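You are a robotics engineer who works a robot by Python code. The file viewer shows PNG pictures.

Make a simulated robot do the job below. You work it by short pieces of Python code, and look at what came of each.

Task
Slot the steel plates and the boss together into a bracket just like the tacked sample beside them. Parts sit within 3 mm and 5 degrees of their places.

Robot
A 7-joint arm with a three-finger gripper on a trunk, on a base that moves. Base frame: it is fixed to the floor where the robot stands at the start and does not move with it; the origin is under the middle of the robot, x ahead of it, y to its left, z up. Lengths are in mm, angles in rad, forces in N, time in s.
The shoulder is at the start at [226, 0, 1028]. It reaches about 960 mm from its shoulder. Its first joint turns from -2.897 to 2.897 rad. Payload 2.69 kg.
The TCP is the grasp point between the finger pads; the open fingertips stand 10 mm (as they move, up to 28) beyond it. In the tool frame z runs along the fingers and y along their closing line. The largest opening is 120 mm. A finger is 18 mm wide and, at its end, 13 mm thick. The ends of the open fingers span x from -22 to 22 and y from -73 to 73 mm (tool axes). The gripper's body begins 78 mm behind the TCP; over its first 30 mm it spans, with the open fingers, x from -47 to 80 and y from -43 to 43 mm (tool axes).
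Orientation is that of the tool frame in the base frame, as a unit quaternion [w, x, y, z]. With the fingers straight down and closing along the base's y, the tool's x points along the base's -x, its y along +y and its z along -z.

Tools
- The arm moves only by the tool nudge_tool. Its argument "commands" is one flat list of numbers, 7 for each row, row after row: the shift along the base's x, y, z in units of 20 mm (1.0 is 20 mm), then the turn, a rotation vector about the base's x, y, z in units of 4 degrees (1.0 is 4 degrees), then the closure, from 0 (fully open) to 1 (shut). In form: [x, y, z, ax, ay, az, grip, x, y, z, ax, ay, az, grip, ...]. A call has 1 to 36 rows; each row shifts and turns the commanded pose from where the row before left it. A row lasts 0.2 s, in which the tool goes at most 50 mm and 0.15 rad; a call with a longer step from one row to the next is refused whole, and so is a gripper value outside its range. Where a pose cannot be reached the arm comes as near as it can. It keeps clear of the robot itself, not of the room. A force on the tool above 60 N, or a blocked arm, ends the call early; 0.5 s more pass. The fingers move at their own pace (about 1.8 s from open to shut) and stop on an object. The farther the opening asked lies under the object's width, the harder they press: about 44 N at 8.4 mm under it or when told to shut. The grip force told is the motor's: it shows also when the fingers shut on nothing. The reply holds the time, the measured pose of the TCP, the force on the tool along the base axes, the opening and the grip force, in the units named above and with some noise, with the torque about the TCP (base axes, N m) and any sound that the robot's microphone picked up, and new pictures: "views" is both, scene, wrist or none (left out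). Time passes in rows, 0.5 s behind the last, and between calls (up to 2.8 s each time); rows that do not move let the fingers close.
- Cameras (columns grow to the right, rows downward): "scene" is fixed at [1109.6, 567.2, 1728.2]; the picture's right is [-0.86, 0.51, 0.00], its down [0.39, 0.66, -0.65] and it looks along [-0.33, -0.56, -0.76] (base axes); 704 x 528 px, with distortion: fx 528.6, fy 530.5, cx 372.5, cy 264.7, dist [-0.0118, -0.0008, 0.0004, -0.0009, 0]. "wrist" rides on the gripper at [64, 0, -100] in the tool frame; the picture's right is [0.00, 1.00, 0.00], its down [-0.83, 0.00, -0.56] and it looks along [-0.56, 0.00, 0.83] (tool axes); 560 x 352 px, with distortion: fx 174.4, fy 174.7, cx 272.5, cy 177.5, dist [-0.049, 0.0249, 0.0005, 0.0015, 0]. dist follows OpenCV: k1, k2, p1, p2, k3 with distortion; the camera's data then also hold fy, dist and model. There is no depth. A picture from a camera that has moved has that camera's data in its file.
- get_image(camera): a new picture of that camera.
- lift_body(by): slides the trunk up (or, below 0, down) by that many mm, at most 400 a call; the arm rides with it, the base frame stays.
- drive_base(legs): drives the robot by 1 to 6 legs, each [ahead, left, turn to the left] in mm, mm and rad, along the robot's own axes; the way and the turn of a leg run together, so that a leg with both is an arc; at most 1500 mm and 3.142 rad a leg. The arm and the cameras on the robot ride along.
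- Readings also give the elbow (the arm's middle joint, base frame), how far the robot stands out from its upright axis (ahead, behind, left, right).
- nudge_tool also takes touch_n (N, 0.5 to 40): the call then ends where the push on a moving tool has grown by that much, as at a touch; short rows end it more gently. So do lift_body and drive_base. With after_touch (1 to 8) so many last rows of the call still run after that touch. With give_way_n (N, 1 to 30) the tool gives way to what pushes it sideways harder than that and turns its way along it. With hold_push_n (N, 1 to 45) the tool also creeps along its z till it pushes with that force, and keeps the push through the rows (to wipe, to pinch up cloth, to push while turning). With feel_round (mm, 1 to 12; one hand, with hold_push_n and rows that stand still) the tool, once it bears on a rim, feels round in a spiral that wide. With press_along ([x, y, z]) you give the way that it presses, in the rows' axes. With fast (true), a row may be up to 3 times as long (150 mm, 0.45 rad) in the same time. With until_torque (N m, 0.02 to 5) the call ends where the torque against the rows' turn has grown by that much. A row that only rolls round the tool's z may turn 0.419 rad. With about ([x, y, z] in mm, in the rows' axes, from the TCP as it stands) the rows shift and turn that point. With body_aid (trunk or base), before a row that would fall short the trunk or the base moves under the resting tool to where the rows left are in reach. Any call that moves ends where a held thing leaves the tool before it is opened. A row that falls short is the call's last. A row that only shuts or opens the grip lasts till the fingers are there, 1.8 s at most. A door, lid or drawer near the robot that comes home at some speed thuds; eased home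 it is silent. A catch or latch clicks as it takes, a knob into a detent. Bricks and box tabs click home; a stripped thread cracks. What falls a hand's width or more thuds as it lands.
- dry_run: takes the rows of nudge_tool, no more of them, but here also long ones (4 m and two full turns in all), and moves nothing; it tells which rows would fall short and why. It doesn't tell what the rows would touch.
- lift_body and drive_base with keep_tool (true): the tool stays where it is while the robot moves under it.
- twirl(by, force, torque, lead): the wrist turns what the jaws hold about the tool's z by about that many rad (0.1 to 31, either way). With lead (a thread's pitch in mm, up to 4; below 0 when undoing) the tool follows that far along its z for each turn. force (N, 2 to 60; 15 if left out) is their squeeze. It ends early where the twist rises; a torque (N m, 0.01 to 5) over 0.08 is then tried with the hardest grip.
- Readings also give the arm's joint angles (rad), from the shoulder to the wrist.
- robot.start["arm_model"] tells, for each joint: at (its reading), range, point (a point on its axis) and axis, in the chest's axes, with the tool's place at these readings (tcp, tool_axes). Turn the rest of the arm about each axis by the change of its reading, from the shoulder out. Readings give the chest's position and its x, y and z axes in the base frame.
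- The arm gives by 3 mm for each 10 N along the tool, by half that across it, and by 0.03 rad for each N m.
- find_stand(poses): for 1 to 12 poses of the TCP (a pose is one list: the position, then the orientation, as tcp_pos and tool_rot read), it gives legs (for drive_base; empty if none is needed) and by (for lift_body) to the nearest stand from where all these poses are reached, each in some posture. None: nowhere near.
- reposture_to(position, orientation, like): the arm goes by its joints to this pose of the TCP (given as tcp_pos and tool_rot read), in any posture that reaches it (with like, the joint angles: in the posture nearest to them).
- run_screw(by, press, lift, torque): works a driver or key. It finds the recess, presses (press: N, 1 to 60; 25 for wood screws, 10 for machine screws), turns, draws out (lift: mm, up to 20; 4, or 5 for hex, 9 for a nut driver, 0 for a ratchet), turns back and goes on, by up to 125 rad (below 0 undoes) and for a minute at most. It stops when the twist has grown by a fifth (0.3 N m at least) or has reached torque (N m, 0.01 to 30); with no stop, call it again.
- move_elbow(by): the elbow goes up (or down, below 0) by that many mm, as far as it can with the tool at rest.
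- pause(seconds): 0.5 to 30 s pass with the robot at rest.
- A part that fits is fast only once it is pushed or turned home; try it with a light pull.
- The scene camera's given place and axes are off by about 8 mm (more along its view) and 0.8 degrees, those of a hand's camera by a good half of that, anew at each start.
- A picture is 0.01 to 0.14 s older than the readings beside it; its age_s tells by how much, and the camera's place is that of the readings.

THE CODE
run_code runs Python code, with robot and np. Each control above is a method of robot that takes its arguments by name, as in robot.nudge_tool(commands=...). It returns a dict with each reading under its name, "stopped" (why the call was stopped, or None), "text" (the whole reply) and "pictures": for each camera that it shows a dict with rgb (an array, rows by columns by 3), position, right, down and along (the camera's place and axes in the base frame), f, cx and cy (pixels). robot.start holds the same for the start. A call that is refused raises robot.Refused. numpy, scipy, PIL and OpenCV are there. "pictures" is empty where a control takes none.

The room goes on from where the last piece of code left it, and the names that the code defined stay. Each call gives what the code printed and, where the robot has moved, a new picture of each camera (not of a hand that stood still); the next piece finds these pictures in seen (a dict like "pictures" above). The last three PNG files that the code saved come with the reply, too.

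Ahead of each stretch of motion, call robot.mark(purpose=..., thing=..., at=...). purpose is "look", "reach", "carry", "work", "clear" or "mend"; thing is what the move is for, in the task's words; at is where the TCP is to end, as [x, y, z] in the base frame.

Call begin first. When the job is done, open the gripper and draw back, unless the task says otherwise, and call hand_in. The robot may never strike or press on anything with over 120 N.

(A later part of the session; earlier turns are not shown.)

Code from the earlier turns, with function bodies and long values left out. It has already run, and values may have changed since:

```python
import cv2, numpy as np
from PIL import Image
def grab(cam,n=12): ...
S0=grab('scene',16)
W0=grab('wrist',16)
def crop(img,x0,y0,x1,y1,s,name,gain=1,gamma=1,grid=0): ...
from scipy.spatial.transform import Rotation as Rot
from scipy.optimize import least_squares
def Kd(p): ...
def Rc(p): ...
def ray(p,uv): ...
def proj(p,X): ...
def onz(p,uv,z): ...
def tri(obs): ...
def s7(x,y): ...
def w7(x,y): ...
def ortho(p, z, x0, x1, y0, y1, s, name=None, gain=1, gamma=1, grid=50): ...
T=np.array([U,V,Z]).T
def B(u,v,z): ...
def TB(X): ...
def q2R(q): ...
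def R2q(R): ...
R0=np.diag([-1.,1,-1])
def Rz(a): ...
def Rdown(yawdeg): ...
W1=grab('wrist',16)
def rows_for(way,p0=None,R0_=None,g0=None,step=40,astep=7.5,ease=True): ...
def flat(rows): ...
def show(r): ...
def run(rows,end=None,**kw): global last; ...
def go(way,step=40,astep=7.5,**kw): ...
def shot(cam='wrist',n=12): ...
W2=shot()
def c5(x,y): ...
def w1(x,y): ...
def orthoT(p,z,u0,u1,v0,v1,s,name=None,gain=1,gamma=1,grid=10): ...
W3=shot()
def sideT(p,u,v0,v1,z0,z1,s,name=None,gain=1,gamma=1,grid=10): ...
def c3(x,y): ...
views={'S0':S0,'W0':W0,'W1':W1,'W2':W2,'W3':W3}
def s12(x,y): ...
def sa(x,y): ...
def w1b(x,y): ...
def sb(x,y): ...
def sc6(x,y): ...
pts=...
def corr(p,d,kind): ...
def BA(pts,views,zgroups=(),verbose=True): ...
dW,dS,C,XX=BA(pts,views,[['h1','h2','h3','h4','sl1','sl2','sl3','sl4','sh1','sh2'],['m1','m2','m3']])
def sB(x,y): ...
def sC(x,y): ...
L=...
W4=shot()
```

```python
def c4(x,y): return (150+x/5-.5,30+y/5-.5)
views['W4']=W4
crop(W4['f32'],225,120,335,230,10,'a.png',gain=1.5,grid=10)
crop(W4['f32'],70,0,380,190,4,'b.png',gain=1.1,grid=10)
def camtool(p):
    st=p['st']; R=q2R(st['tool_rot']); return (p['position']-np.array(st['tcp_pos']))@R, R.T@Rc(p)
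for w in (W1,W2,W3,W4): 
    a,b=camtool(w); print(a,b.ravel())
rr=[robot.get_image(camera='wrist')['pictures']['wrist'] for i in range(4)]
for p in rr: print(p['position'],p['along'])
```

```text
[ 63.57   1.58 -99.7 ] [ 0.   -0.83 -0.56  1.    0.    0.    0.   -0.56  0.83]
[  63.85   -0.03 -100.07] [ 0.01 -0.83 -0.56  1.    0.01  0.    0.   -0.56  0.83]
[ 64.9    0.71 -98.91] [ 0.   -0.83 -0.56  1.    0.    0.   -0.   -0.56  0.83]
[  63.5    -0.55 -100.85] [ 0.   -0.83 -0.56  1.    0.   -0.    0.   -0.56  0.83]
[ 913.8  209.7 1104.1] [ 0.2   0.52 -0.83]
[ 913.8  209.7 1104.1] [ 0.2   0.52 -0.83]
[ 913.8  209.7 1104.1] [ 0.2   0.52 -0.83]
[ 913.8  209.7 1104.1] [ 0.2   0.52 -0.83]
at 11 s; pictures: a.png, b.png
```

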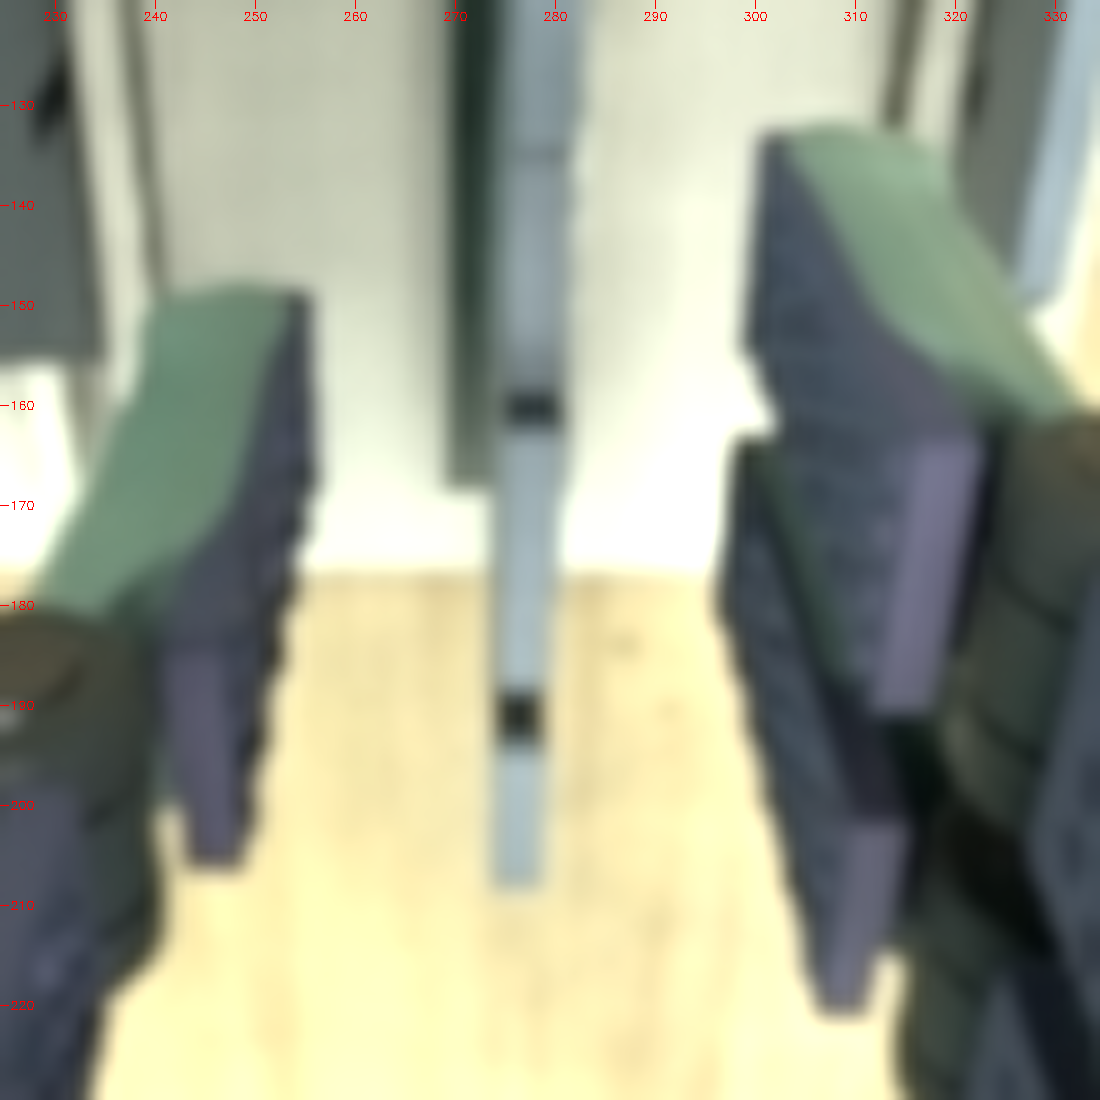

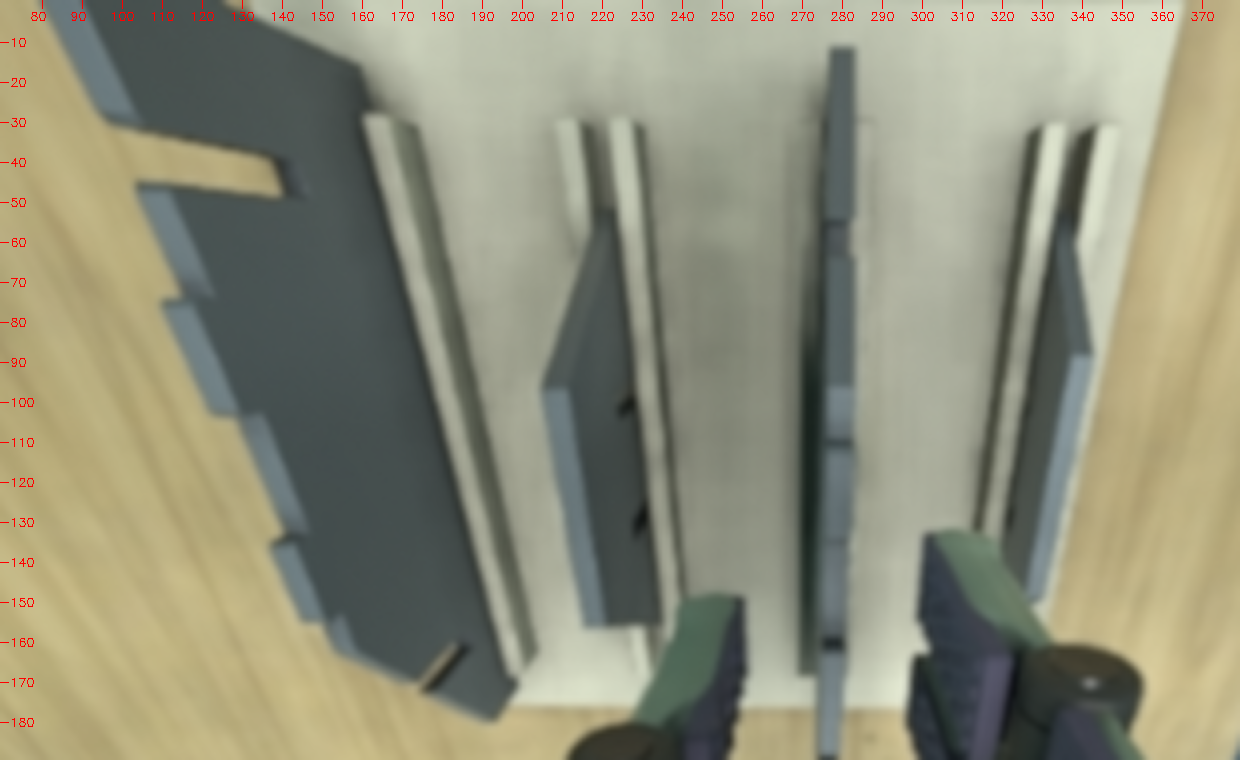

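```python
def c4b(x,y): return (70+x/4-.5,0+y/4-.5)
def c4a(x,y): return (225+x/10-.5,120+y/10-.5)
for n,(a,b) in L.items(): pts[n]=dict(S0=a,W3=b)
pts['w3 tall end']['W4']=c4a(517,890)
pts['w1 tabA +v']['W4']=c4b(224,416)
pts['w1 tabB +v']['W4']=c4b(312,620)
pts['tall rib -v']['W4']=c4(294,335); pts['tall rib +v']['W4']=c4(342,633)
pts['low rib -v']['W4']=c4(953,292); pts['low rib +v']['W4']=c4(893,600)
pts['w3 tab1 +v']['W4']=c4a(538,153)
RcT=np.array([[0,1,0],[-0.8317,0,-0.5553],[-0.5553,0,0.8317]]).T  # camera axes in tool frame (nominal)
RcT=np.mean([camtool(w)[1] for w in (W1,W2,W3,W4)],0); print(RcT, np.degrees(np.arctan2(-RcT[0,2],RcT[2,2])))
ang=np.arctan2(-RcT[0,2],RcT[2,2]); RcT=np.array([[0,1,0],[-np.cos(ang),0,-np.sin(ang)],[-np.sin(ang),0,np.cos(ang)]]).T
PcT=np.array([64.,0,-100])
toolcam=dict(W4); toolcam.update(position=PcT,right=RcT[:,0],down=RcT[:,1],along=RcT[:,2])
def toolpose(p):
    R=Rc(p)@RcT.T; return p['position']-R@PcT,R
fing=[(119.9,9,-1,c5(207,550)),(119.9,-9,-1,c5(239,657)),(119.9,22,1,c5(1101,469)),(119.9,4,1,c5(1064,583)),(119.9,-4,1,c5(1049,632)),(119.9,-22,1,c5(1018,723)),
      (33.3,9,-1,c4a(312,289)),(33.3,-9,-1,c4a(322,482)),(33.3,22,1,c4a(759,132)),(33.3,4,1,c4a(744,353)),(33.3,-4,1,c4a(734,437)),(33.3,-22,1,c4a(715,600))]
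dW,dS,C,XX=BA(pts,views,[['h1','h2','h3','h4','sl1','sl2','sl3','sl4','sh1','sh2'],['m1','m2','m3']])
def fres(x):
    c=corr(toolcam,x[:6],0); r=[(x[3:6]-dW[3:6])/.002,x[:3]/4]
    for w,fx,sg,uv in fing:
        r.append((proj(c,[fx*x[9],sg*(w/2+x[8]),x[6] if w>100 else x[7]])[0]-uv)/.4)
    r.append([(x[6]-10)/.5])
    return np.concatenate(r)
s=least_squares(fres,[0,0,0,0,0,0,10,26,0,1]); print(s.x[:3],np.degrees(s.x[3:6]),s.x[6:],s.fun)
```

```text
[[ 0.   -0.83 -0.56]
 [ 1.    0.    0.  ]
 [ 0.   -0.56  0.83]] 33.79091177726281
wrist [-3.48 -0.68 -0.5 ] [-0.37  0.4  -0.05] sd [0.58 1.45 2.02] [0.1  0.1  0.08]
scene [ 3.22  0.76 -0.25] [-0.25  0.68 -0.64] sd [3.   2.49 2.66] [0.12 0.16 0.13]
h1 [ 763.74 -105.27  871.94] [0.74 0.69 2.52] {'S0': [0.0, -0.1], 'W0': [0.0, -0.0], 'W1': [0.0, 0.0], 'W2': [-0.0, 0.0]}
h2 [ 875.61 -105.35  871.94] [0.86 0.81 2.52] {'S0': [0.0, -0.0], 'W0': [0.0, -0.1], 'W1': [-0.0, 0.1], 'W2': [0.0, 0.0]}
h3 [763.38  70.23 871.95] [0.7  0.66 2.52] {'S0': [-0.1, 0.1], 'W0': [-0.0, -0.1], 'W1': [-0.1, -0.0], 'W2': [0.0, -0.0]}
h4 [875.    70.37 871.95] [0.83 0.72 2.52] {'S0': [-0.0, 0.1], 'W0': [-0.0, -0.1], 'W1': [-0.0, 0.0], 'W2': [0.0, -0.0]}
sl1 [802.76 -74.79 871.93] [0.77 0.7  2.52] {'S0': [-0.1, -0.3], 'W0': [0.1, 0.1], 'W1': [-0.0, 0.2], 'W2': [0.0, -0.1]}
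sl2 [836.65 -74.71 871.94] [0.8  0.74 2.52] {'S0': [-0.0, 0.0], 'W0': [0.0, 0.1], 'W1': [-0.2, 0.1], 'W2': [0.0, -0.1]}
sl3 [802.41  39.83 871.95] [0.75 0.66 2.52] {'S0': [0.0, 0.1], 'W0': [-0.0, 0.0], 'W1': [-0.1, -0.1], 'W2': [0.0, 0.0]}
sl4 [836.36  40.12 871.94] [0.79 0.69 2.52] {'S0': [0.0, 0.0], 'W0': [-0.0, 0.1], 'W1': [-0.2, -0.1], 'W2': [0.1, -0.0]}
sh1 [ 953.29 -217.81  871.95] [1.14 1.05 2.53] {'S0': [0.0, 0.0], 'W0': [-0.1, -0.2], 'W1': [0.1, 0.1]}
sh2 [972.18 -43.3  871.94] [0.98 0.88 2.52] {'S0': [-0.0, -0.0], 'W0': [0.0, 0.2], 'W1': [0.2, -0.2], 'W2': [-0.1, -0.0]}
m1 [687.05 476.48 866.93] [0.6  0.62 2.67] {'S0': [-0.3, 0.0], 'W3': [-0.1, 0.1], 'W1': [0.2, -0.3]}
m2 [685.81 685.69 866.94] [0.59 0.69 2.67] {'S0': [0.2, 0.1], 'W3': [-0.2, 0.0]}
m3 [915.55 477.22 866.94] [0.74 0.88 2.67] {'S0': [0.0, -0.1], 'W3': [0.3, 0.0], 'W1': [-0.1, 0.0]}
boss [946.52 208.24 899.99] [0.98 0.99 2.64] {'S0': [0.2, 0.2], 'W0': [-0.1, 0.0], 'W1': [-0.2, 0.5]}
w3 tall end [770.5  670.59 956.97] [0.61 0.58 2.61] {'S0': [0.5, 0.1], 'W3': [0.1, 0.4], 'W4': [-0.1, -0.4]}
w3 tab2 +v [771.24 625.56 962.4 ] [0.7  0.57 2.61] {'S0': [-0.2, -0.1], 'W3': [0.2, -0.1]}
w3 tab1 +v [771.14 581.23 962.24] [0.51 0.5  2.58] {'S0': [-0.1, -0.1], 'W3': [0.0, -0.1], 'W4': [-0.0, 0.0]}
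w1 tall end [890.9  492.1  956.93] [0.76 0.93 2.64] {'S0': [0.1, 0.3], 'W3': [-0.2, 0.1]}
w1 tabA +v [890.47 556.72 962.8 ] [0.78 0.66 2.6 ] {'S0': [-0.1, -0.0], 'W3': [0.1, 0.1], 'W4': [0.1, -0.1]}
w1 tabB +v [890.72 601.04 962.16] [0.82 0.63 2.59] {'S0': [-0.1, -0.1], 'W3': [-0.2, -0.1], 'W4': [0.1, 0.2]}
tall rib -v [829.67 553.61 948.9 ] [0.63 0.6  2.63] {'S0': [0.3, 0.0], 'W3': [0.3, 0.0], 'W4': [-0.1, -0.1]}
tall rib +v [830.61 609.66 947.38] [0.66 0.57 2.62] {'S0': [-0.1, -0.1], 'W3': [-0.0, -0.2], 'W4': [-0.0, 0.2]}
low rib -v [711.42 549.16 918.87] [0.49 0.5  2.68] {'S0': [-0.2, -0.0], 'W3': [-0.1, -0.1], 'W4': [0.0, 0.1]}
low rib +v [711.19 613.34 919.38] [0.5  0.51 2.67] {'S0': [0.1, 0.1], 'W3': [0.1, 0.1], 'W4': [0.0, -0.2]}
[-4.64 -3.91  1.9 ] [-0.35  0.39 -0.09] [ 9.94 28.67  0.34  0.97] [ 0.15 -0.07 -0.38 -1.16 -0.98  0.48  0.98  1.17 -0.26 -0.63  0.77  0.22  0.09  0.7  -0.08 -1.   -0.2  -0.42 -0.46  0.05 -0.42  0.2   0.52  0.29 -0.87 -1.57
 -0.46 -1.12 -0.    1.99 -0.12]
at 11 s; pictures: none, as the robot has not moved
```

```python
def eul(R): return Rot.from_matrix(T.T@R@R0.T).as_euler('zyx',degrees=True)
def tp(p):
    P,R=toolpose(p); return TB(P),eul(R)
for w in (W1,W2,W3,W4): print(tp(w),TB(w['st']['tcp_pos']))
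robot.mark(purpose="reach",thing="near web plate",at=list(B(771,592,955)))
# command offsets: measured minus commanded was about (+0.8,+1.5,-1.2)
rows,end=rows_for([(B(770.5,590.6,956),Rdown(89.9),0.80,18)])
rows+= [[0,0,0,0,0,0,1.0]]
r=run(rows,(end[0],end[1],1.0))
W5=shot(); print(tp(W5))
crop(W5['f32'],200,0,350,300,4,'a.png',gain=1.3,grid=10)
```

```text
(array([ 513.61, -146.44, 1098.97]), array([ 0.28,  0.03, -0.03])) [ 513.23 -148.21 1099.3 ]
(array([799.48, -33.23, 974.56]), array([ 0.27,  0.12, -0.14])) [799.35 -33.36 974.5 ]
(array([ 711.57,  556.22, 1015.84]), array([12.3 , -0.05, -0.07])) [ 712.62  555.42 1016.9 ]
(array([ 773.19,  593.65, 1003.87]), array([90.57, -0.27, -0.21])) [ 772.58  593.12 1003.  ]
t 12.7 stop None tcp(uvz) [772.97 593.49 956.1 ] yaw/pitch/roll [89.9  0.  -0. ] F(uvz) [ 0.87 -0.3  -0.2 ] M [ 0.03 -0.02  0.07] w 5.9 gf 37.0 q [-1.705, 1.866, 1.372, 1.822, 1.232, 1.682, 1.408]
   >> joints allow a turn about the tool's z of: [1.571, -0.873]
(array([773.12, 592.99, 956.66]), array([90.22, -0.07, -0.13]))
at 13 s; pictures: scene, wrist, a.png
```

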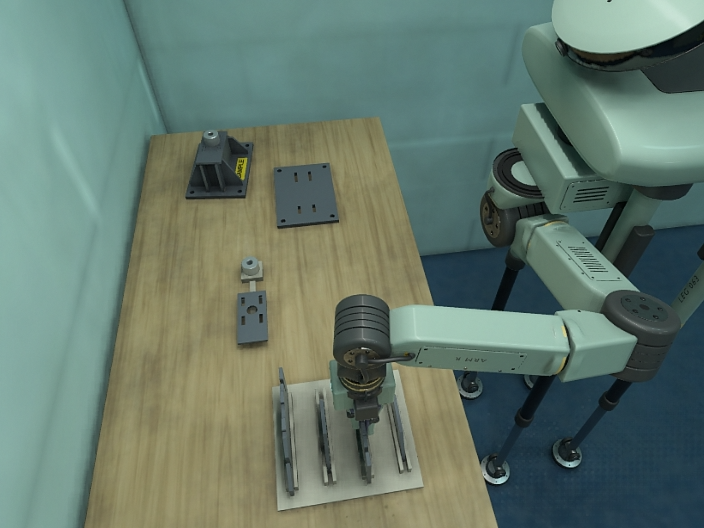

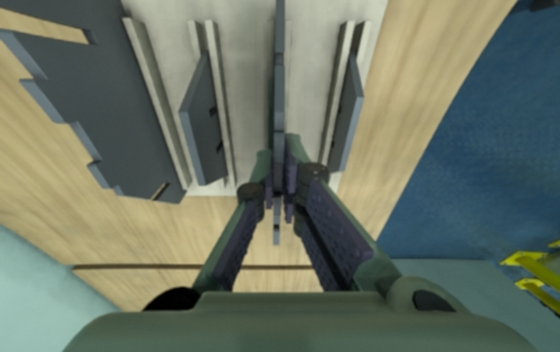

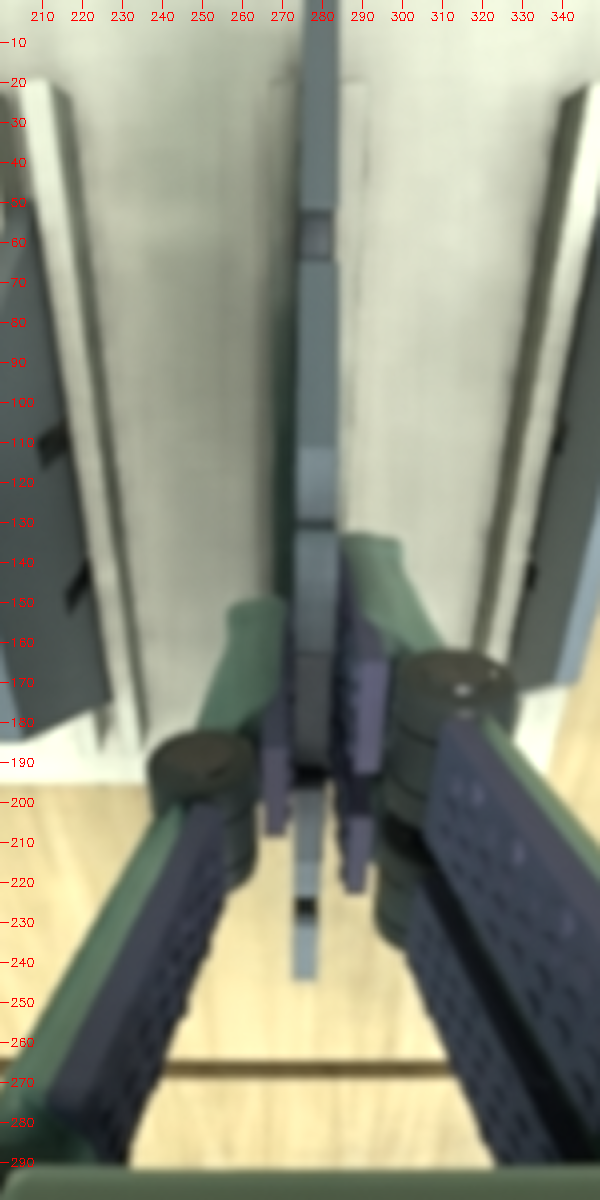

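```python
views['W5']=W5
way=[(B(770.5,590.6,985),Rdown(89.9),1,15),(B(770.5,575,1010),Rdown(89.9),1,30),(B(772,440,1020),Rdown(95),1,45),(B(790,250,1010),Rdown(116),1,45)]
rows,end=rows_for(way); print(robot.dry_run(commands=flat(rows))['text'])
robot.mark(purpose="carry",thing="near web plate",at=list(B(790,250,1010)))
r=run(rows,end)
W6=shot(); S6=shot('scene',16); print(tp(W6))
c=proj(corr(S6,dS,0),B(790,250,950))[0].astype(int)
crop(S6['f32'],c[0]-50,c[1]-60,c[0]+50,c[1]+60,9,'a.png',gain=1.5,grid=10)
```

```text
every row is in reach
t 15.6 stop None tcp(uvz) [ 790.2  249.9 1014.4] yaw/pitch/roll [115.8    0.11   0.04] F(uvz) [ 0.2  -0.24 -6.9 ] M [-0.03 -0.    0.01] w 5.9 gf 44.0 q [-1.115, 2.004, 1.166, 2.077, 0.997, 1.681, 0.037]
   >> joints allow a turn about the tool's z of: [3.142, -0.698]
(array([ 791.26,  249.77, 1014.44]), array([116.07,   0.06,  -0.09]))
at 16 s; pictures: scene, wrist, a.png
```

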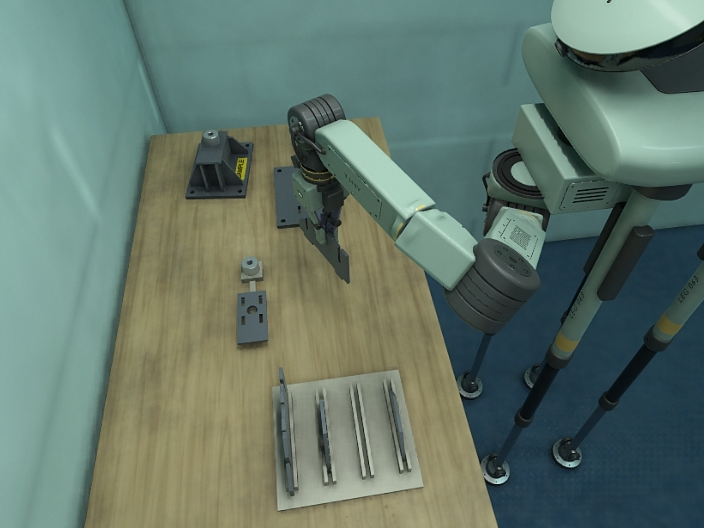

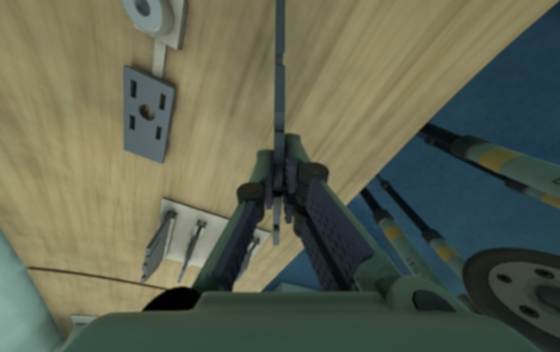

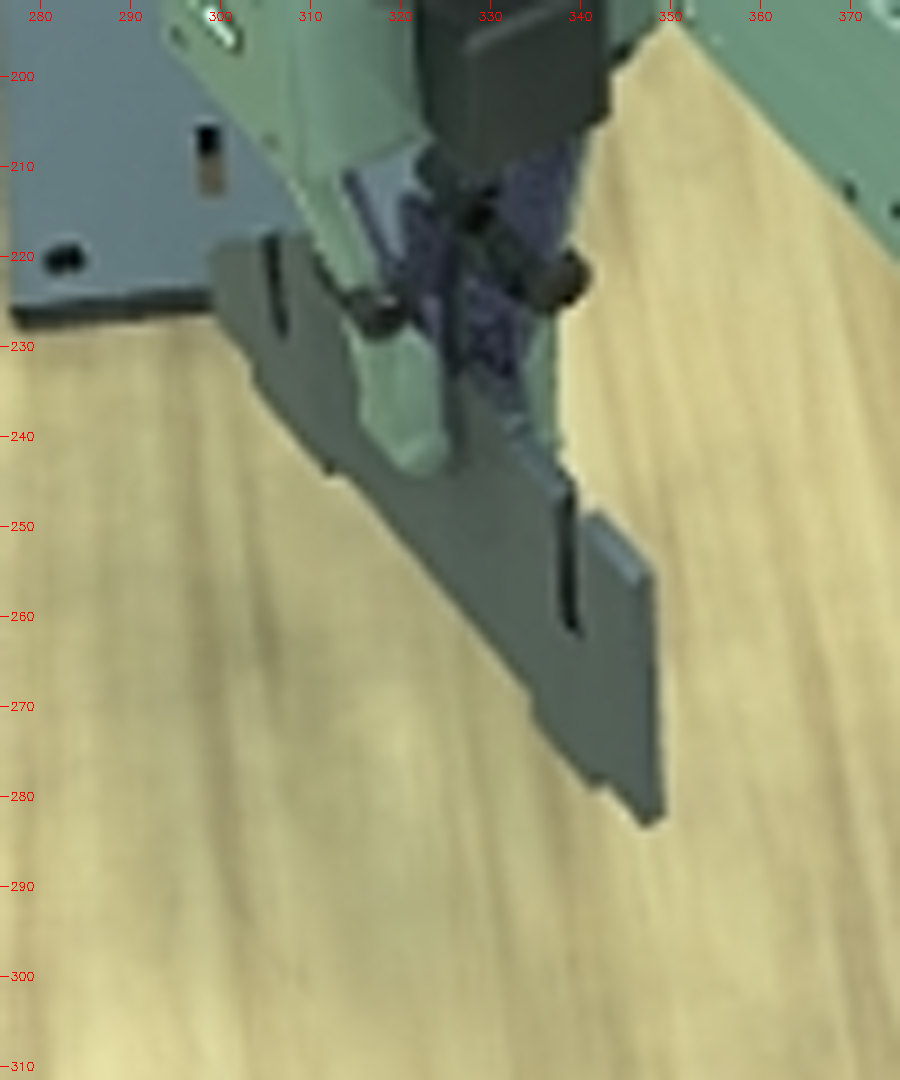

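```python
views['W6']=W6
def planeview(p,O,ex,ey,a0,a1,b0,b1,s,name=None,gain=1,gamma=1,grid=10):
    A,Bb=np.meshgrid(np.arange(a0,a1,1/s),np.arange(b0,b1,1/s))
    P=O+A.reshape(-1,1)*ex+Bb.reshape(-1,1)*ey
    uv=proj(p,P).astype(np.float32).reshape(A.shape+(2,))
    a=cv2.remap(p.get('f32',p['rgb']).astype(np.float32),uv[...,0],uv[...,1],cv2.INTER_CUBIC)
    a=np.clip(255*np.clip(a*gain/255,0,1)**gamma,0,255).astype(np.uint8).copy()
    for x in range(int(np.ceil(b0/grid))*grid,int(b1),grid):
        r=int(round((x-b0)*s)); cv2.line(a,(0,r),(10,r),(255,0,0),1); cv2.putText(a,str(x),(12,r+4),0,.4,(255,0,0),1)
    for y in range(int(np.ceil(a0/grid))*grid,int(a1),grid):
        c=int(round((y-a0)*s)); cv2.line(a,(c,0),(c,10),(255,0,0),1); cv2.putText(a,str(y),(c-12,22),0,.4,(255,0,0),1)
    if name: Image.fromarray(a).save(name)
    return a
P,R=toolpose(W6)
planeview(corr(S6,dS,0),P-3*R[:,1],R[:,0],R[:,2],-100,120,-30,115,5,'a.png',gain=1.5)
crop(W6['f32'],105,0,215,175,6,'b.png',gain=1.5,grid=10)
crop(W6['f32'],250,0,310,260,5,'c.png',gain=1.8,grid=10)
```

```text
at 16 s; pictures: a.png, b.png, c.png
```

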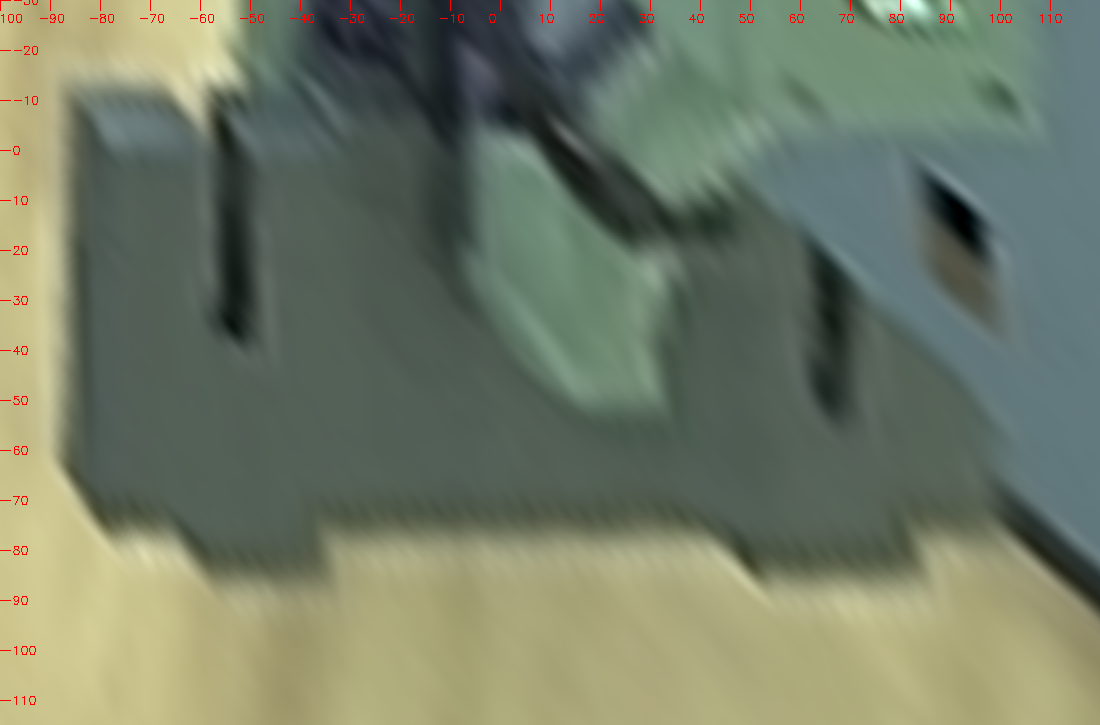

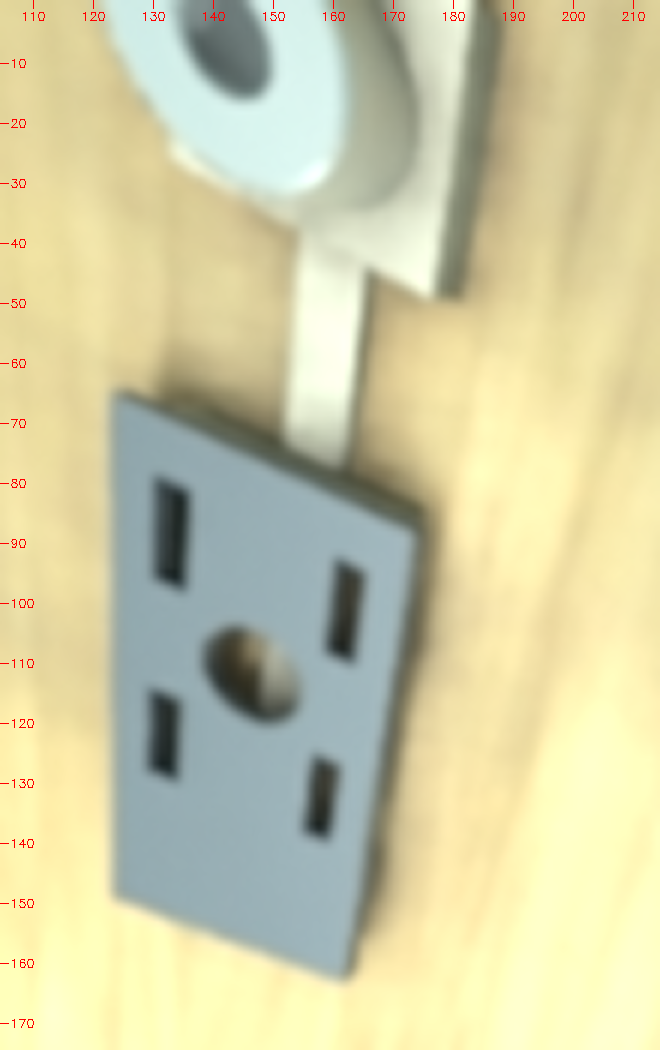

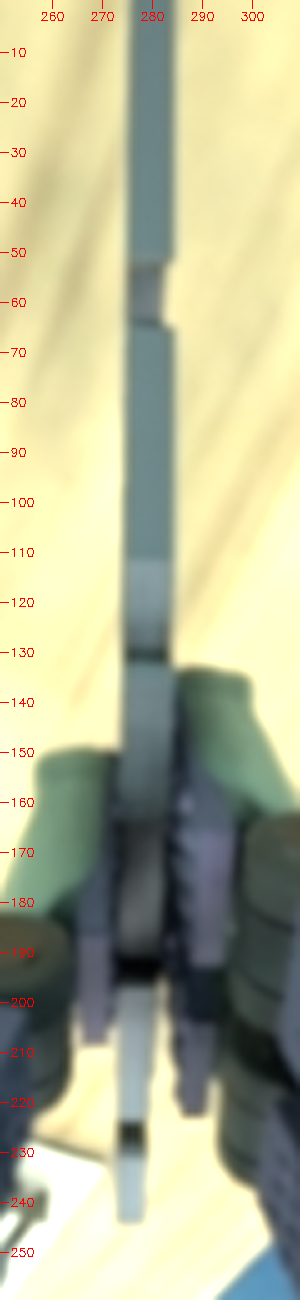

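```python
way=[(B(832,25,990),Rdown(92),1,42),(B(836.5,-7,973),Rdown(90),1,20)]
rows,end=rows_for(way); print(robot.dry_run(commands=flat(rows))['text'])
robot.mark(purpose="carry",thing="web plate into the far slots of the base plate",at=list(B(836.5,-6,953)))
r=run(rows,end)
W7=shot(); S7=shot('scene'); print(tp(W7)); views['W7']=W7
crop(W7['f32'],180,0,400,250,5,'a.png',gain=1.5,grid=10)
```

```text
every row is in reach
t 17.8 stop None tcp(uvz) [838.45  -6.56 974.7 ] yaw/pitch/roll [90.06  0.13 -0.19] F(uvz) [-0.05  0.41 -5.3 ] M [0.03 0.   0.02] w 5.9 gf 43.8 q [-0.312, 1.965, 1.442, 1.696, 1.159, 1.637, 0.147]
   >> joints allow a turn about the tool's z of: [2.793, -3.142]
(array([837.93,  -6.92, 975.25]), array([90.38,  0.02, -0.22]))
at 18 s; pictures: scene, wrist, a.png
```

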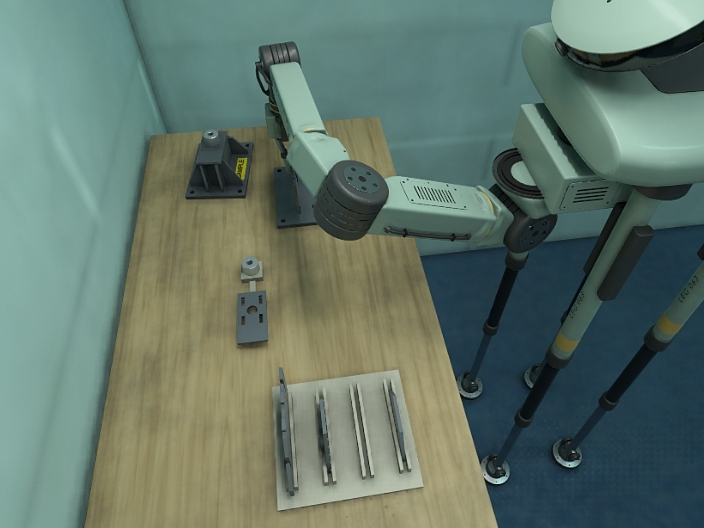

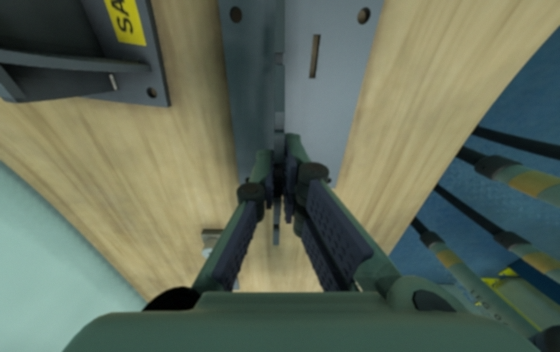

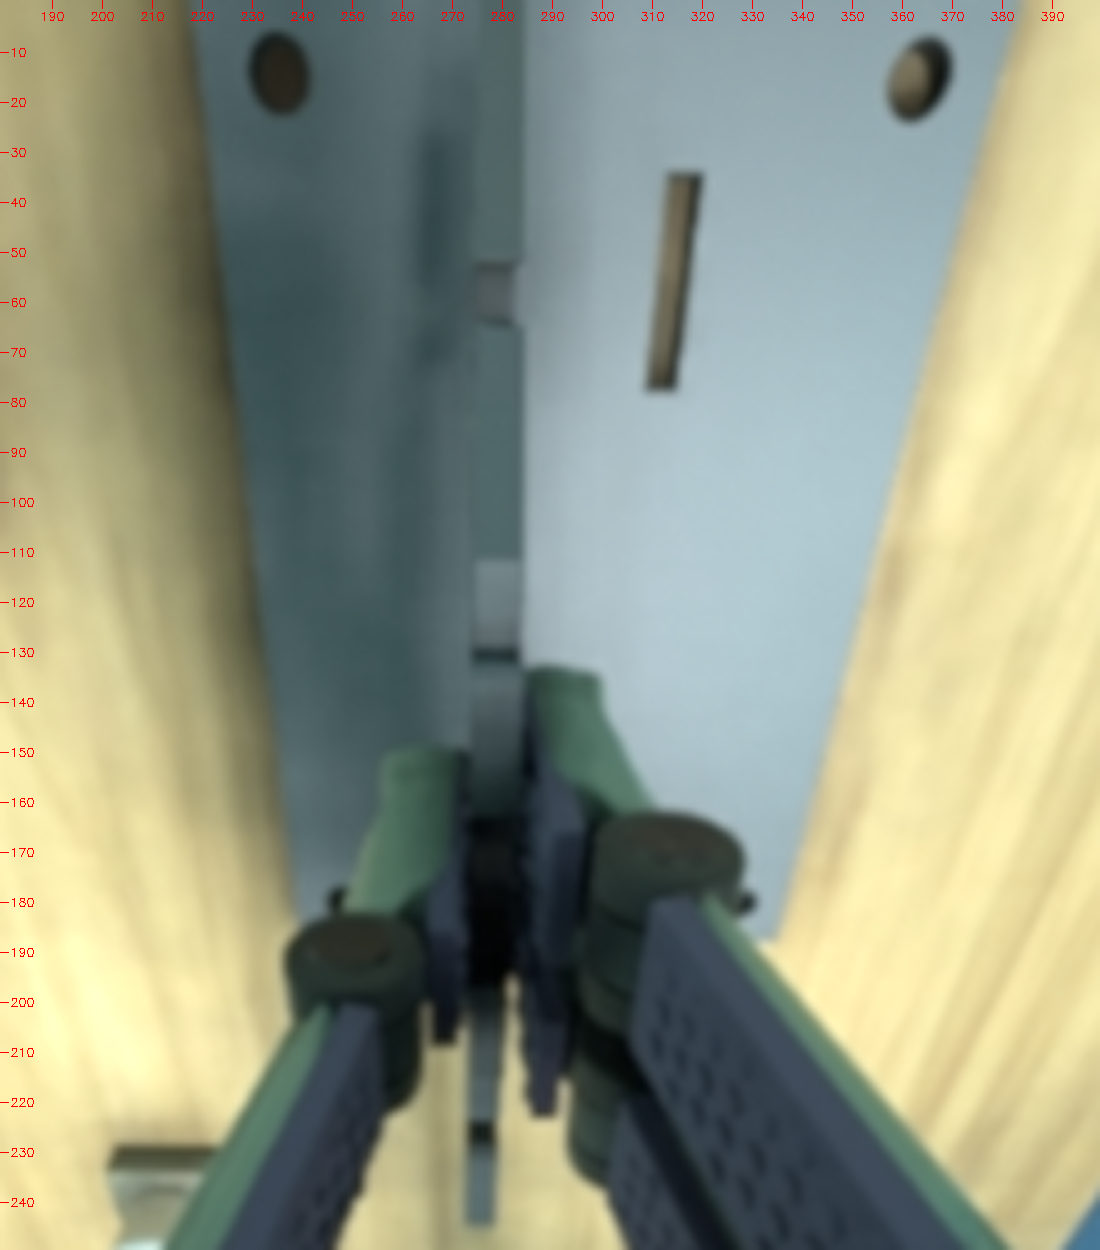

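```python
from scipy.ndimage import map_coordinates
def edge_meas(p,P,Tn,rng=2.5,minstr=4):
    img=p['f32']; uv=proj(p,P); uv2=proj(p,P+Tn*0.2); t=uv2-uv; t/=np.linalg.norm(t,axis=1,keepdims=True)
    n=np.c_[-t[:,1],t[:,0]]; ss=np.arange(-rng-1,rng+1.01,0.1)
    prof=0
    for k in (-.7,0,.7):
        xy=uv[:,None]+n[:,None]*ss[None,:,None]+k*t[:,None]
        prof=prof+np.stack([map_coordinates(img[...,c],[xy[...,1],xy[...,0]],order=3,mode='nearest') for c in range(3)],-1)/3
    g=np.linalg.norm(prof[:,20:]-prof[:,:-20],axis=-1)/2; s2=ss[10:-10]
    i=g.argmax(1); ok=(i>1)&(i<len(s2)-2)&(g.max(1)>minstr)&(uv[:,0]>2)&(uv[:,1]>2)&(uv[:,0]<img.shape[1]-3)&(uv[:,1]<img.shape[0]-3)
    i=np.clip(i,1,len(s2)-2); a=np.arange(len(i)); d=(g[a,i-1]-g[a,i+1])/(2*(g[a,i-1]-2*g[a,i]+g[a,i+1])-1e-9)
    off=s2[i]+0.1*np.clip(d,-1,1)
    return uv+n*off[:,None],n,ok
def seg(a,b,n,m=.12):
    a=np.array(a,float);b=np.array(b,float); f=np.linspace(m,1-m,n)[:,None]; t=(b-a)/np.linalg.norm(b-a)
    return a+(b-a)*f,np.tile(t,(n,1))
def circ(c,r,n=16,a0=0,a1=2*np.pi):
    a=np.linspace(a0,a1,n,endpoint=False); return np.array(c,float)+r*np.c_[np.cos(a),np.sin(a),0*a],np.c_[-np.sin(a),np.cos(a),0*a]
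def rect(a0,a1,b0,b1,z,na,nb,m=.15):
    return [seg((a0,b0,z),(a0,b1,z),nb,m),seg((a1,b0,z),(a1,b1,z),nb,m),seg((a0,b0,z),(a1,b0,z),na,.4 if na<4 else m),seg((a0,b1,z),(a1,b1,z),na,.4 if na<4 else m)]
def cat(l): return np.vstack([x[0] for x in l]),np.vstack([x[1] for x in l])
def overlay(p,uv,name,box,s,gain=1.5,uv2=None):
    x0,y0,x1,y1=box; a=crop(p['f32'],x0,y0,x1,y1,s,None,gain=gain,grid=10)
    for q in uv: cv2.circle(a,(int((q[0]-x0+.5)*s),int((q[1]-y0+.5)*s)),1,(255,0,0),-1)
    if uv2 is not None:
        for q in uv2: cv2.circle(a,(int((q[0]-x0+.5)*s),int((q[1]-y0+.5)*s)),1,(0,255,0),-1)
    Image.fromarray(a).save(name)
def fit(items,x0,prior=None,rngs=(3,2,1.5),sig=.15,verbose=True):
    """items: list of (camfun(x), modelfun(x)->(P,T) base frame, maskfun(uv) or None)"""
    x=np.array(x0,float)
    for rg in rngs:
        M=[]
        for cf,mf,mk in items:
            P,Tn=mf(x); m,n,ok=edge_meas(cf(x),P,Tn,rg)
            if mk is not None: ok&=mk(m)
            M.append((m,n,ok))
        def res(y):
            r=[((proj(cf(y),mf(y)[0])-m)*n).sum(1)[ok]/sig for (cf,mf,mk),(m,n,ok) in zip(items,M)]
            if prior is not None: r.append(np.ravel(prior(y)))
            return np.concatenate(r)
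        s=least_squares(res,x,loss='soft_l1',x_scale='jac'); x=s.x
    sd=np.sqrt(np.diag(np.linalg.pinv(s.jac.T@s.jac)))
    if verbose: print('n',[int(m[2].sum()) for m in M],'median res px',np.median(np.abs(s.fun))*sig)
    return x,sd,M
def place(PT,pose):  # pose: u,v,z,yaw(deg)[,about u, about v] in table frame
    P,Tn=PT; R=Rz(np.radians(pose[3]))
    if len(pose)>4: R=R@Rot.from_rotvec(np.radians([pose[4],pose[5],0])).as_matrix()
    return (P@R.T+np.array(pose[:3]))@T.T,(Tn@R.T)@T.T
def basemodel(g,slots=(1,1,1,1),outline=(1,1,1,1)):
    hw,hl,ha,hb,hr,sa,sw,l0,l1,s0,s1=g
    l=[e for e,k in zip(rect(-hw,hw,-hl,hl,0,20,30,.05),outline) if k]
    l+=[circ((i*ha,j*hb,0),hr) for i in(-1,1) for j in(-1,1)]
    for k,(i,b0,b1) in zip(slots,[(-1,l0,l1),(1,l0,l1),(-1,s0,s1),(1,s0,s1)]):
        if k: l+=rect(i*sa-sw,i*sa+sw,b0,b1,0,3,8)
    return cat(l)
cW2=corr(W2,dW,0)
x0=[819.4,-17.5,872,0.15, 69.5,102,55.9,87.8,5.4,17,3.3,-75,-40,45,70]
x,sd,M=fit([(lambda x:cW2,lambda x:place(basemodel(x[4:],outline=(0,1,1,1)),x[:4]),lambda uv:~((uv[:,0]>358)&(uv[:,1]>140)))],x0,prior=lambda x:[(x[2]-871.95)/.01])
print(x,sd); BP=x[:4].copy(); BG=x[4:].copy()
overlay(W2,M[0][0][M[0][2]],'a.png',(180,70,400,200),6,uv2=proj(cW2,place(basemodel(BG),BP)[0]))
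```

```text
n [211] median res px 0.08489549633297709
[819.84 -17.66 871.95   0.18  69.72 101.95  55.86  87.82   4.96  16.92   2.98 -74.66 -39.9   44.93  69.9 ] [0.03 0.04 0.01 0.02 0.06 0.05 0.06 0.05 0.04 0.03 0.03 0.11 0.1  0.09 0.09]
at 18 s; pictures: a.png
```

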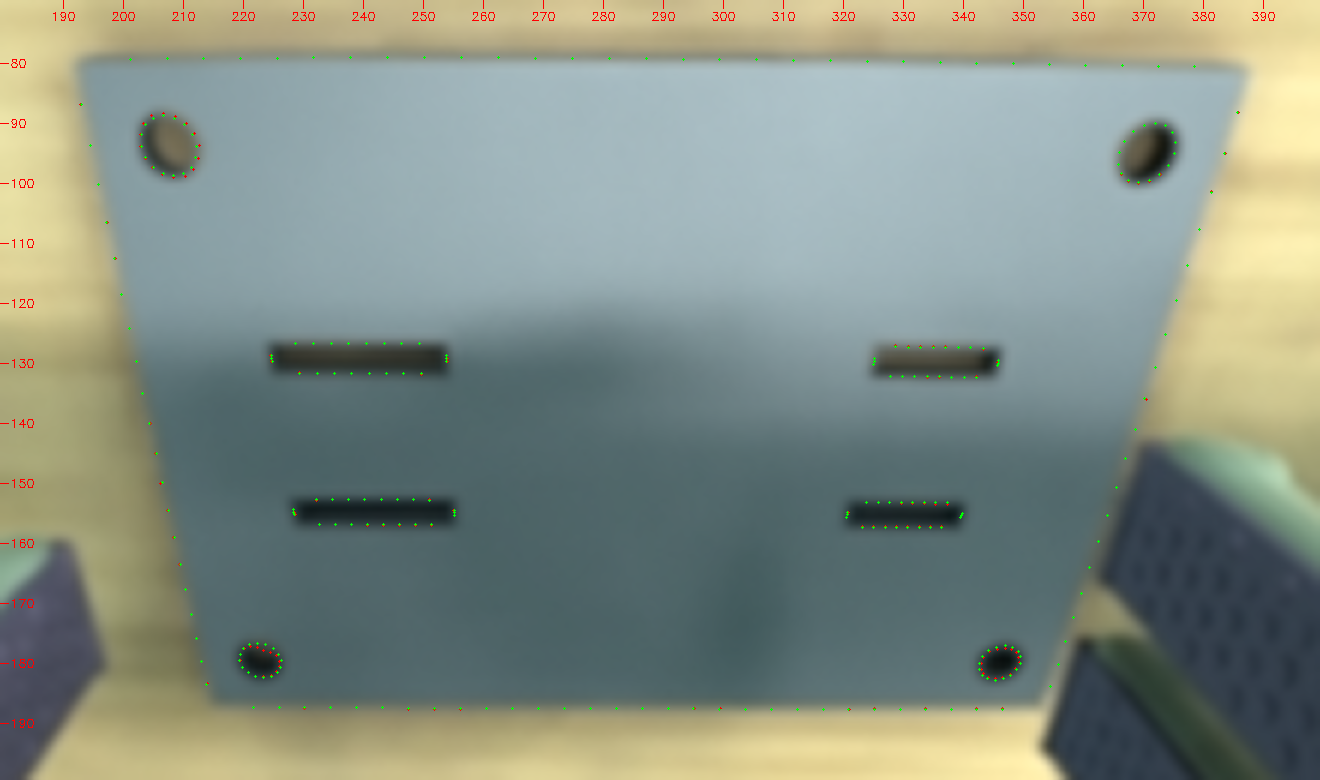

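```python
def lin(p):
    q=dict(p); q['f32']=255*(p['f32']/255)**2.2*2; return q
x,sd,M=fit([(lambda x:lin(cW2),lambda x:place(basemodel(x[4:],outline=(0,1,1,1)),x[:4]),lambda uv:~((uv[:,0]>358)&(uv[:,1]>140)))],x0,prior=lambda x:[(x[2]-871.95)/.01])
print('linear',x)
# web model: local a = thickness, b = length (tall end at +b, centre 0), z=0 at flat top
def weboutline(g):
    hl,ts0,ts1,tsd,ta0,ta1,tb0,tb1,th,sb,ls0,ls1,lsd,ez=g
    sl=lambda b:-ez*(sb-b)/(sb+hl)
    return {'end':((hl,-70),(hl,0)),'t1':((hl,0),(ts1,0)),'ts1':((ts1,0),(ts1,-tsd)),'tsb':((ts1,-tsd),(ts0,-tsd)),'ts0':((ts0,-tsd),(ts0,0)),'t2':((ts0,0),(ta1,0)),
     'a1':((ta1,0),(ta1,th)),'at':((ta1,th),(ta0,th)),'a0':((ta0,th),(ta0,0)),'t3':((ta0,0),(tb1,0)),'b1':((tb1,0),(tb1,th)),'bt':((tb1,th),(tb0,th)),'b0':((tb0,th),(tb0,0)),'t4':((tb0,0),(sb,0)),
     's1':((sb,0),(ls1,sl(ls1))),'ls1':((ls1,sl(ls1)),(ls1,-lsd)),'lsb':((ls1,-lsd),(ls0,-lsd)),'ls0':((ls0,-lsd),(ls0,sl(ls0))),'s2':((ls0,sl(ls0)),(-hl,-ez)),'send':((-hl,-ez),(-hl,-70))}
def silh(outl,pose,cam,keys=None,ht=3,dens=3.):
    """silhouette edges of an extruded outline (counter-clockwise in b,z), fixed side choice from pose"""
    ch={}
    R=Rz(np.radians(pose[3])); c=(TB(cam['position'])-np.array(pose[:3]))@R
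    side=np.sign(c[0])
    for k,(p,q) in outl.items():
        if keys is not None and k not in keys: continue
        d=np.array(q,float)-p; nrm=np.array([d[1],-d[0]]); vis=nrm@(c[1:]-p)>0
        ch[k]=(-side if vis else side,max(2,int(np.linalg.norm(d)/dens)))
    return ch
def extr(outl,ch,ht=3):
    l=[]
    for k,(s_,n) in ch.items():
        p,q=outl[k]; L_=np.hypot(q[0]-p[0],q[1]-p[1])
        l.append(seg((s_*ht,)+tuple(p),(s_*ht,)+tuple(q),n,min(.42,2.8/L_)))
    return cat(l)
WG=[89,60.5,67.5,38,24.5,44.5,-19.5,0,6,-29,-56.5,-49.5,52,45]
p3=[771,581.6,956.7,0.3,0,0]; p1=[890.6,581.3,956.7,180,0,0]
cs={k:corr(views[k],dW,0) for k in ('W3','W4','W5')}
o=weboutline(WG)
ch33=silh(o,p3,cs['W3'],['end','t1','ts1','ts0','t2','t4','s1','ls1','ls0','s2','send'])
ch31=silh(o,p1,cs['W3']); ch41=silh(o,p1,cs['W4']); ch51=silh(o,p1,cs['W5'])
items=[(lambda x:cs['W3'],lambda x:place(extr(weboutline(x[12:]),ch33),x[:6]),None),
       (lambda x:cs['W3'],lambda x:place(extr(weboutline(x[12:]),ch31),x[6:12]),None),
       (lambda x:cs['W4'],lambda x:place(extr(weboutline(x[12:]),ch41),x[6:12]),None),
       (lambda x:cs['W5'],lambda x:place(extr(weboutline(x[12:]),ch51),x[6:12]),None)]
xi=np.r_[p3,p1,WG]
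x,sd,M=fit(items,xi,prior=lambda x:np.r_[(x-xi)/3,x[4]/.1,x[10]/.1,(x[2]-x[8])/.2,(x[0]-771)/.3,(x[3]-.3)/.2])
print(x[:6],x[6:12]);print(x[12:]);print(sd)
WG=x[12:].copy(); P3=x[:6].copy(); P1=x[6:12].copy()
overlay(W3,np.vstack([M[0][0][M[0][2]],M[1][0][M[1][2]]]),'a.png',(200,140,360,265),7,uv2=np.vstack([proj(cs['W3'],items[i][1](x)[0]) for i in(0,1)]))
overlay(W4,M[2][0][M[2][2]],'b.png',(70,0,220,190),6,uv2=proj(cs['W4'],items[2][1](x)[0]))
```

```text
n [211] median res px 0.055935365820040765
linear [819.84 -17.63 871.95   0.16  70.22 102.17  55.89  87.9    5.45  16.96   3.42 -75.19 -39.54  44.45  70.4 ]
n [102, 121, 124, 108] median res px 0.18552627341621025
[768.93 583.12 960.43  -0.39  -1.55  -0.49] [887.68 581.34 960.08 180.14   0.13   1.21]
[ 87.98  60.49  67.25  40.31  25.1   44.34 -18.69   0.29   5.92 -27.85 -58.43 -51.75  57.26  56.5 ]
[0.29 0.21 0.28 0.11 0.18 0.3  0.08 0.15 0.08 0.06 0.06 0.18 0.14 0.14 0.13 0.29 0.16 0.17 0.23 0.23 0.04 0.16 0.09 0.11 0.37 0.33]
at 18 s; pictures: a.png, b.png
```

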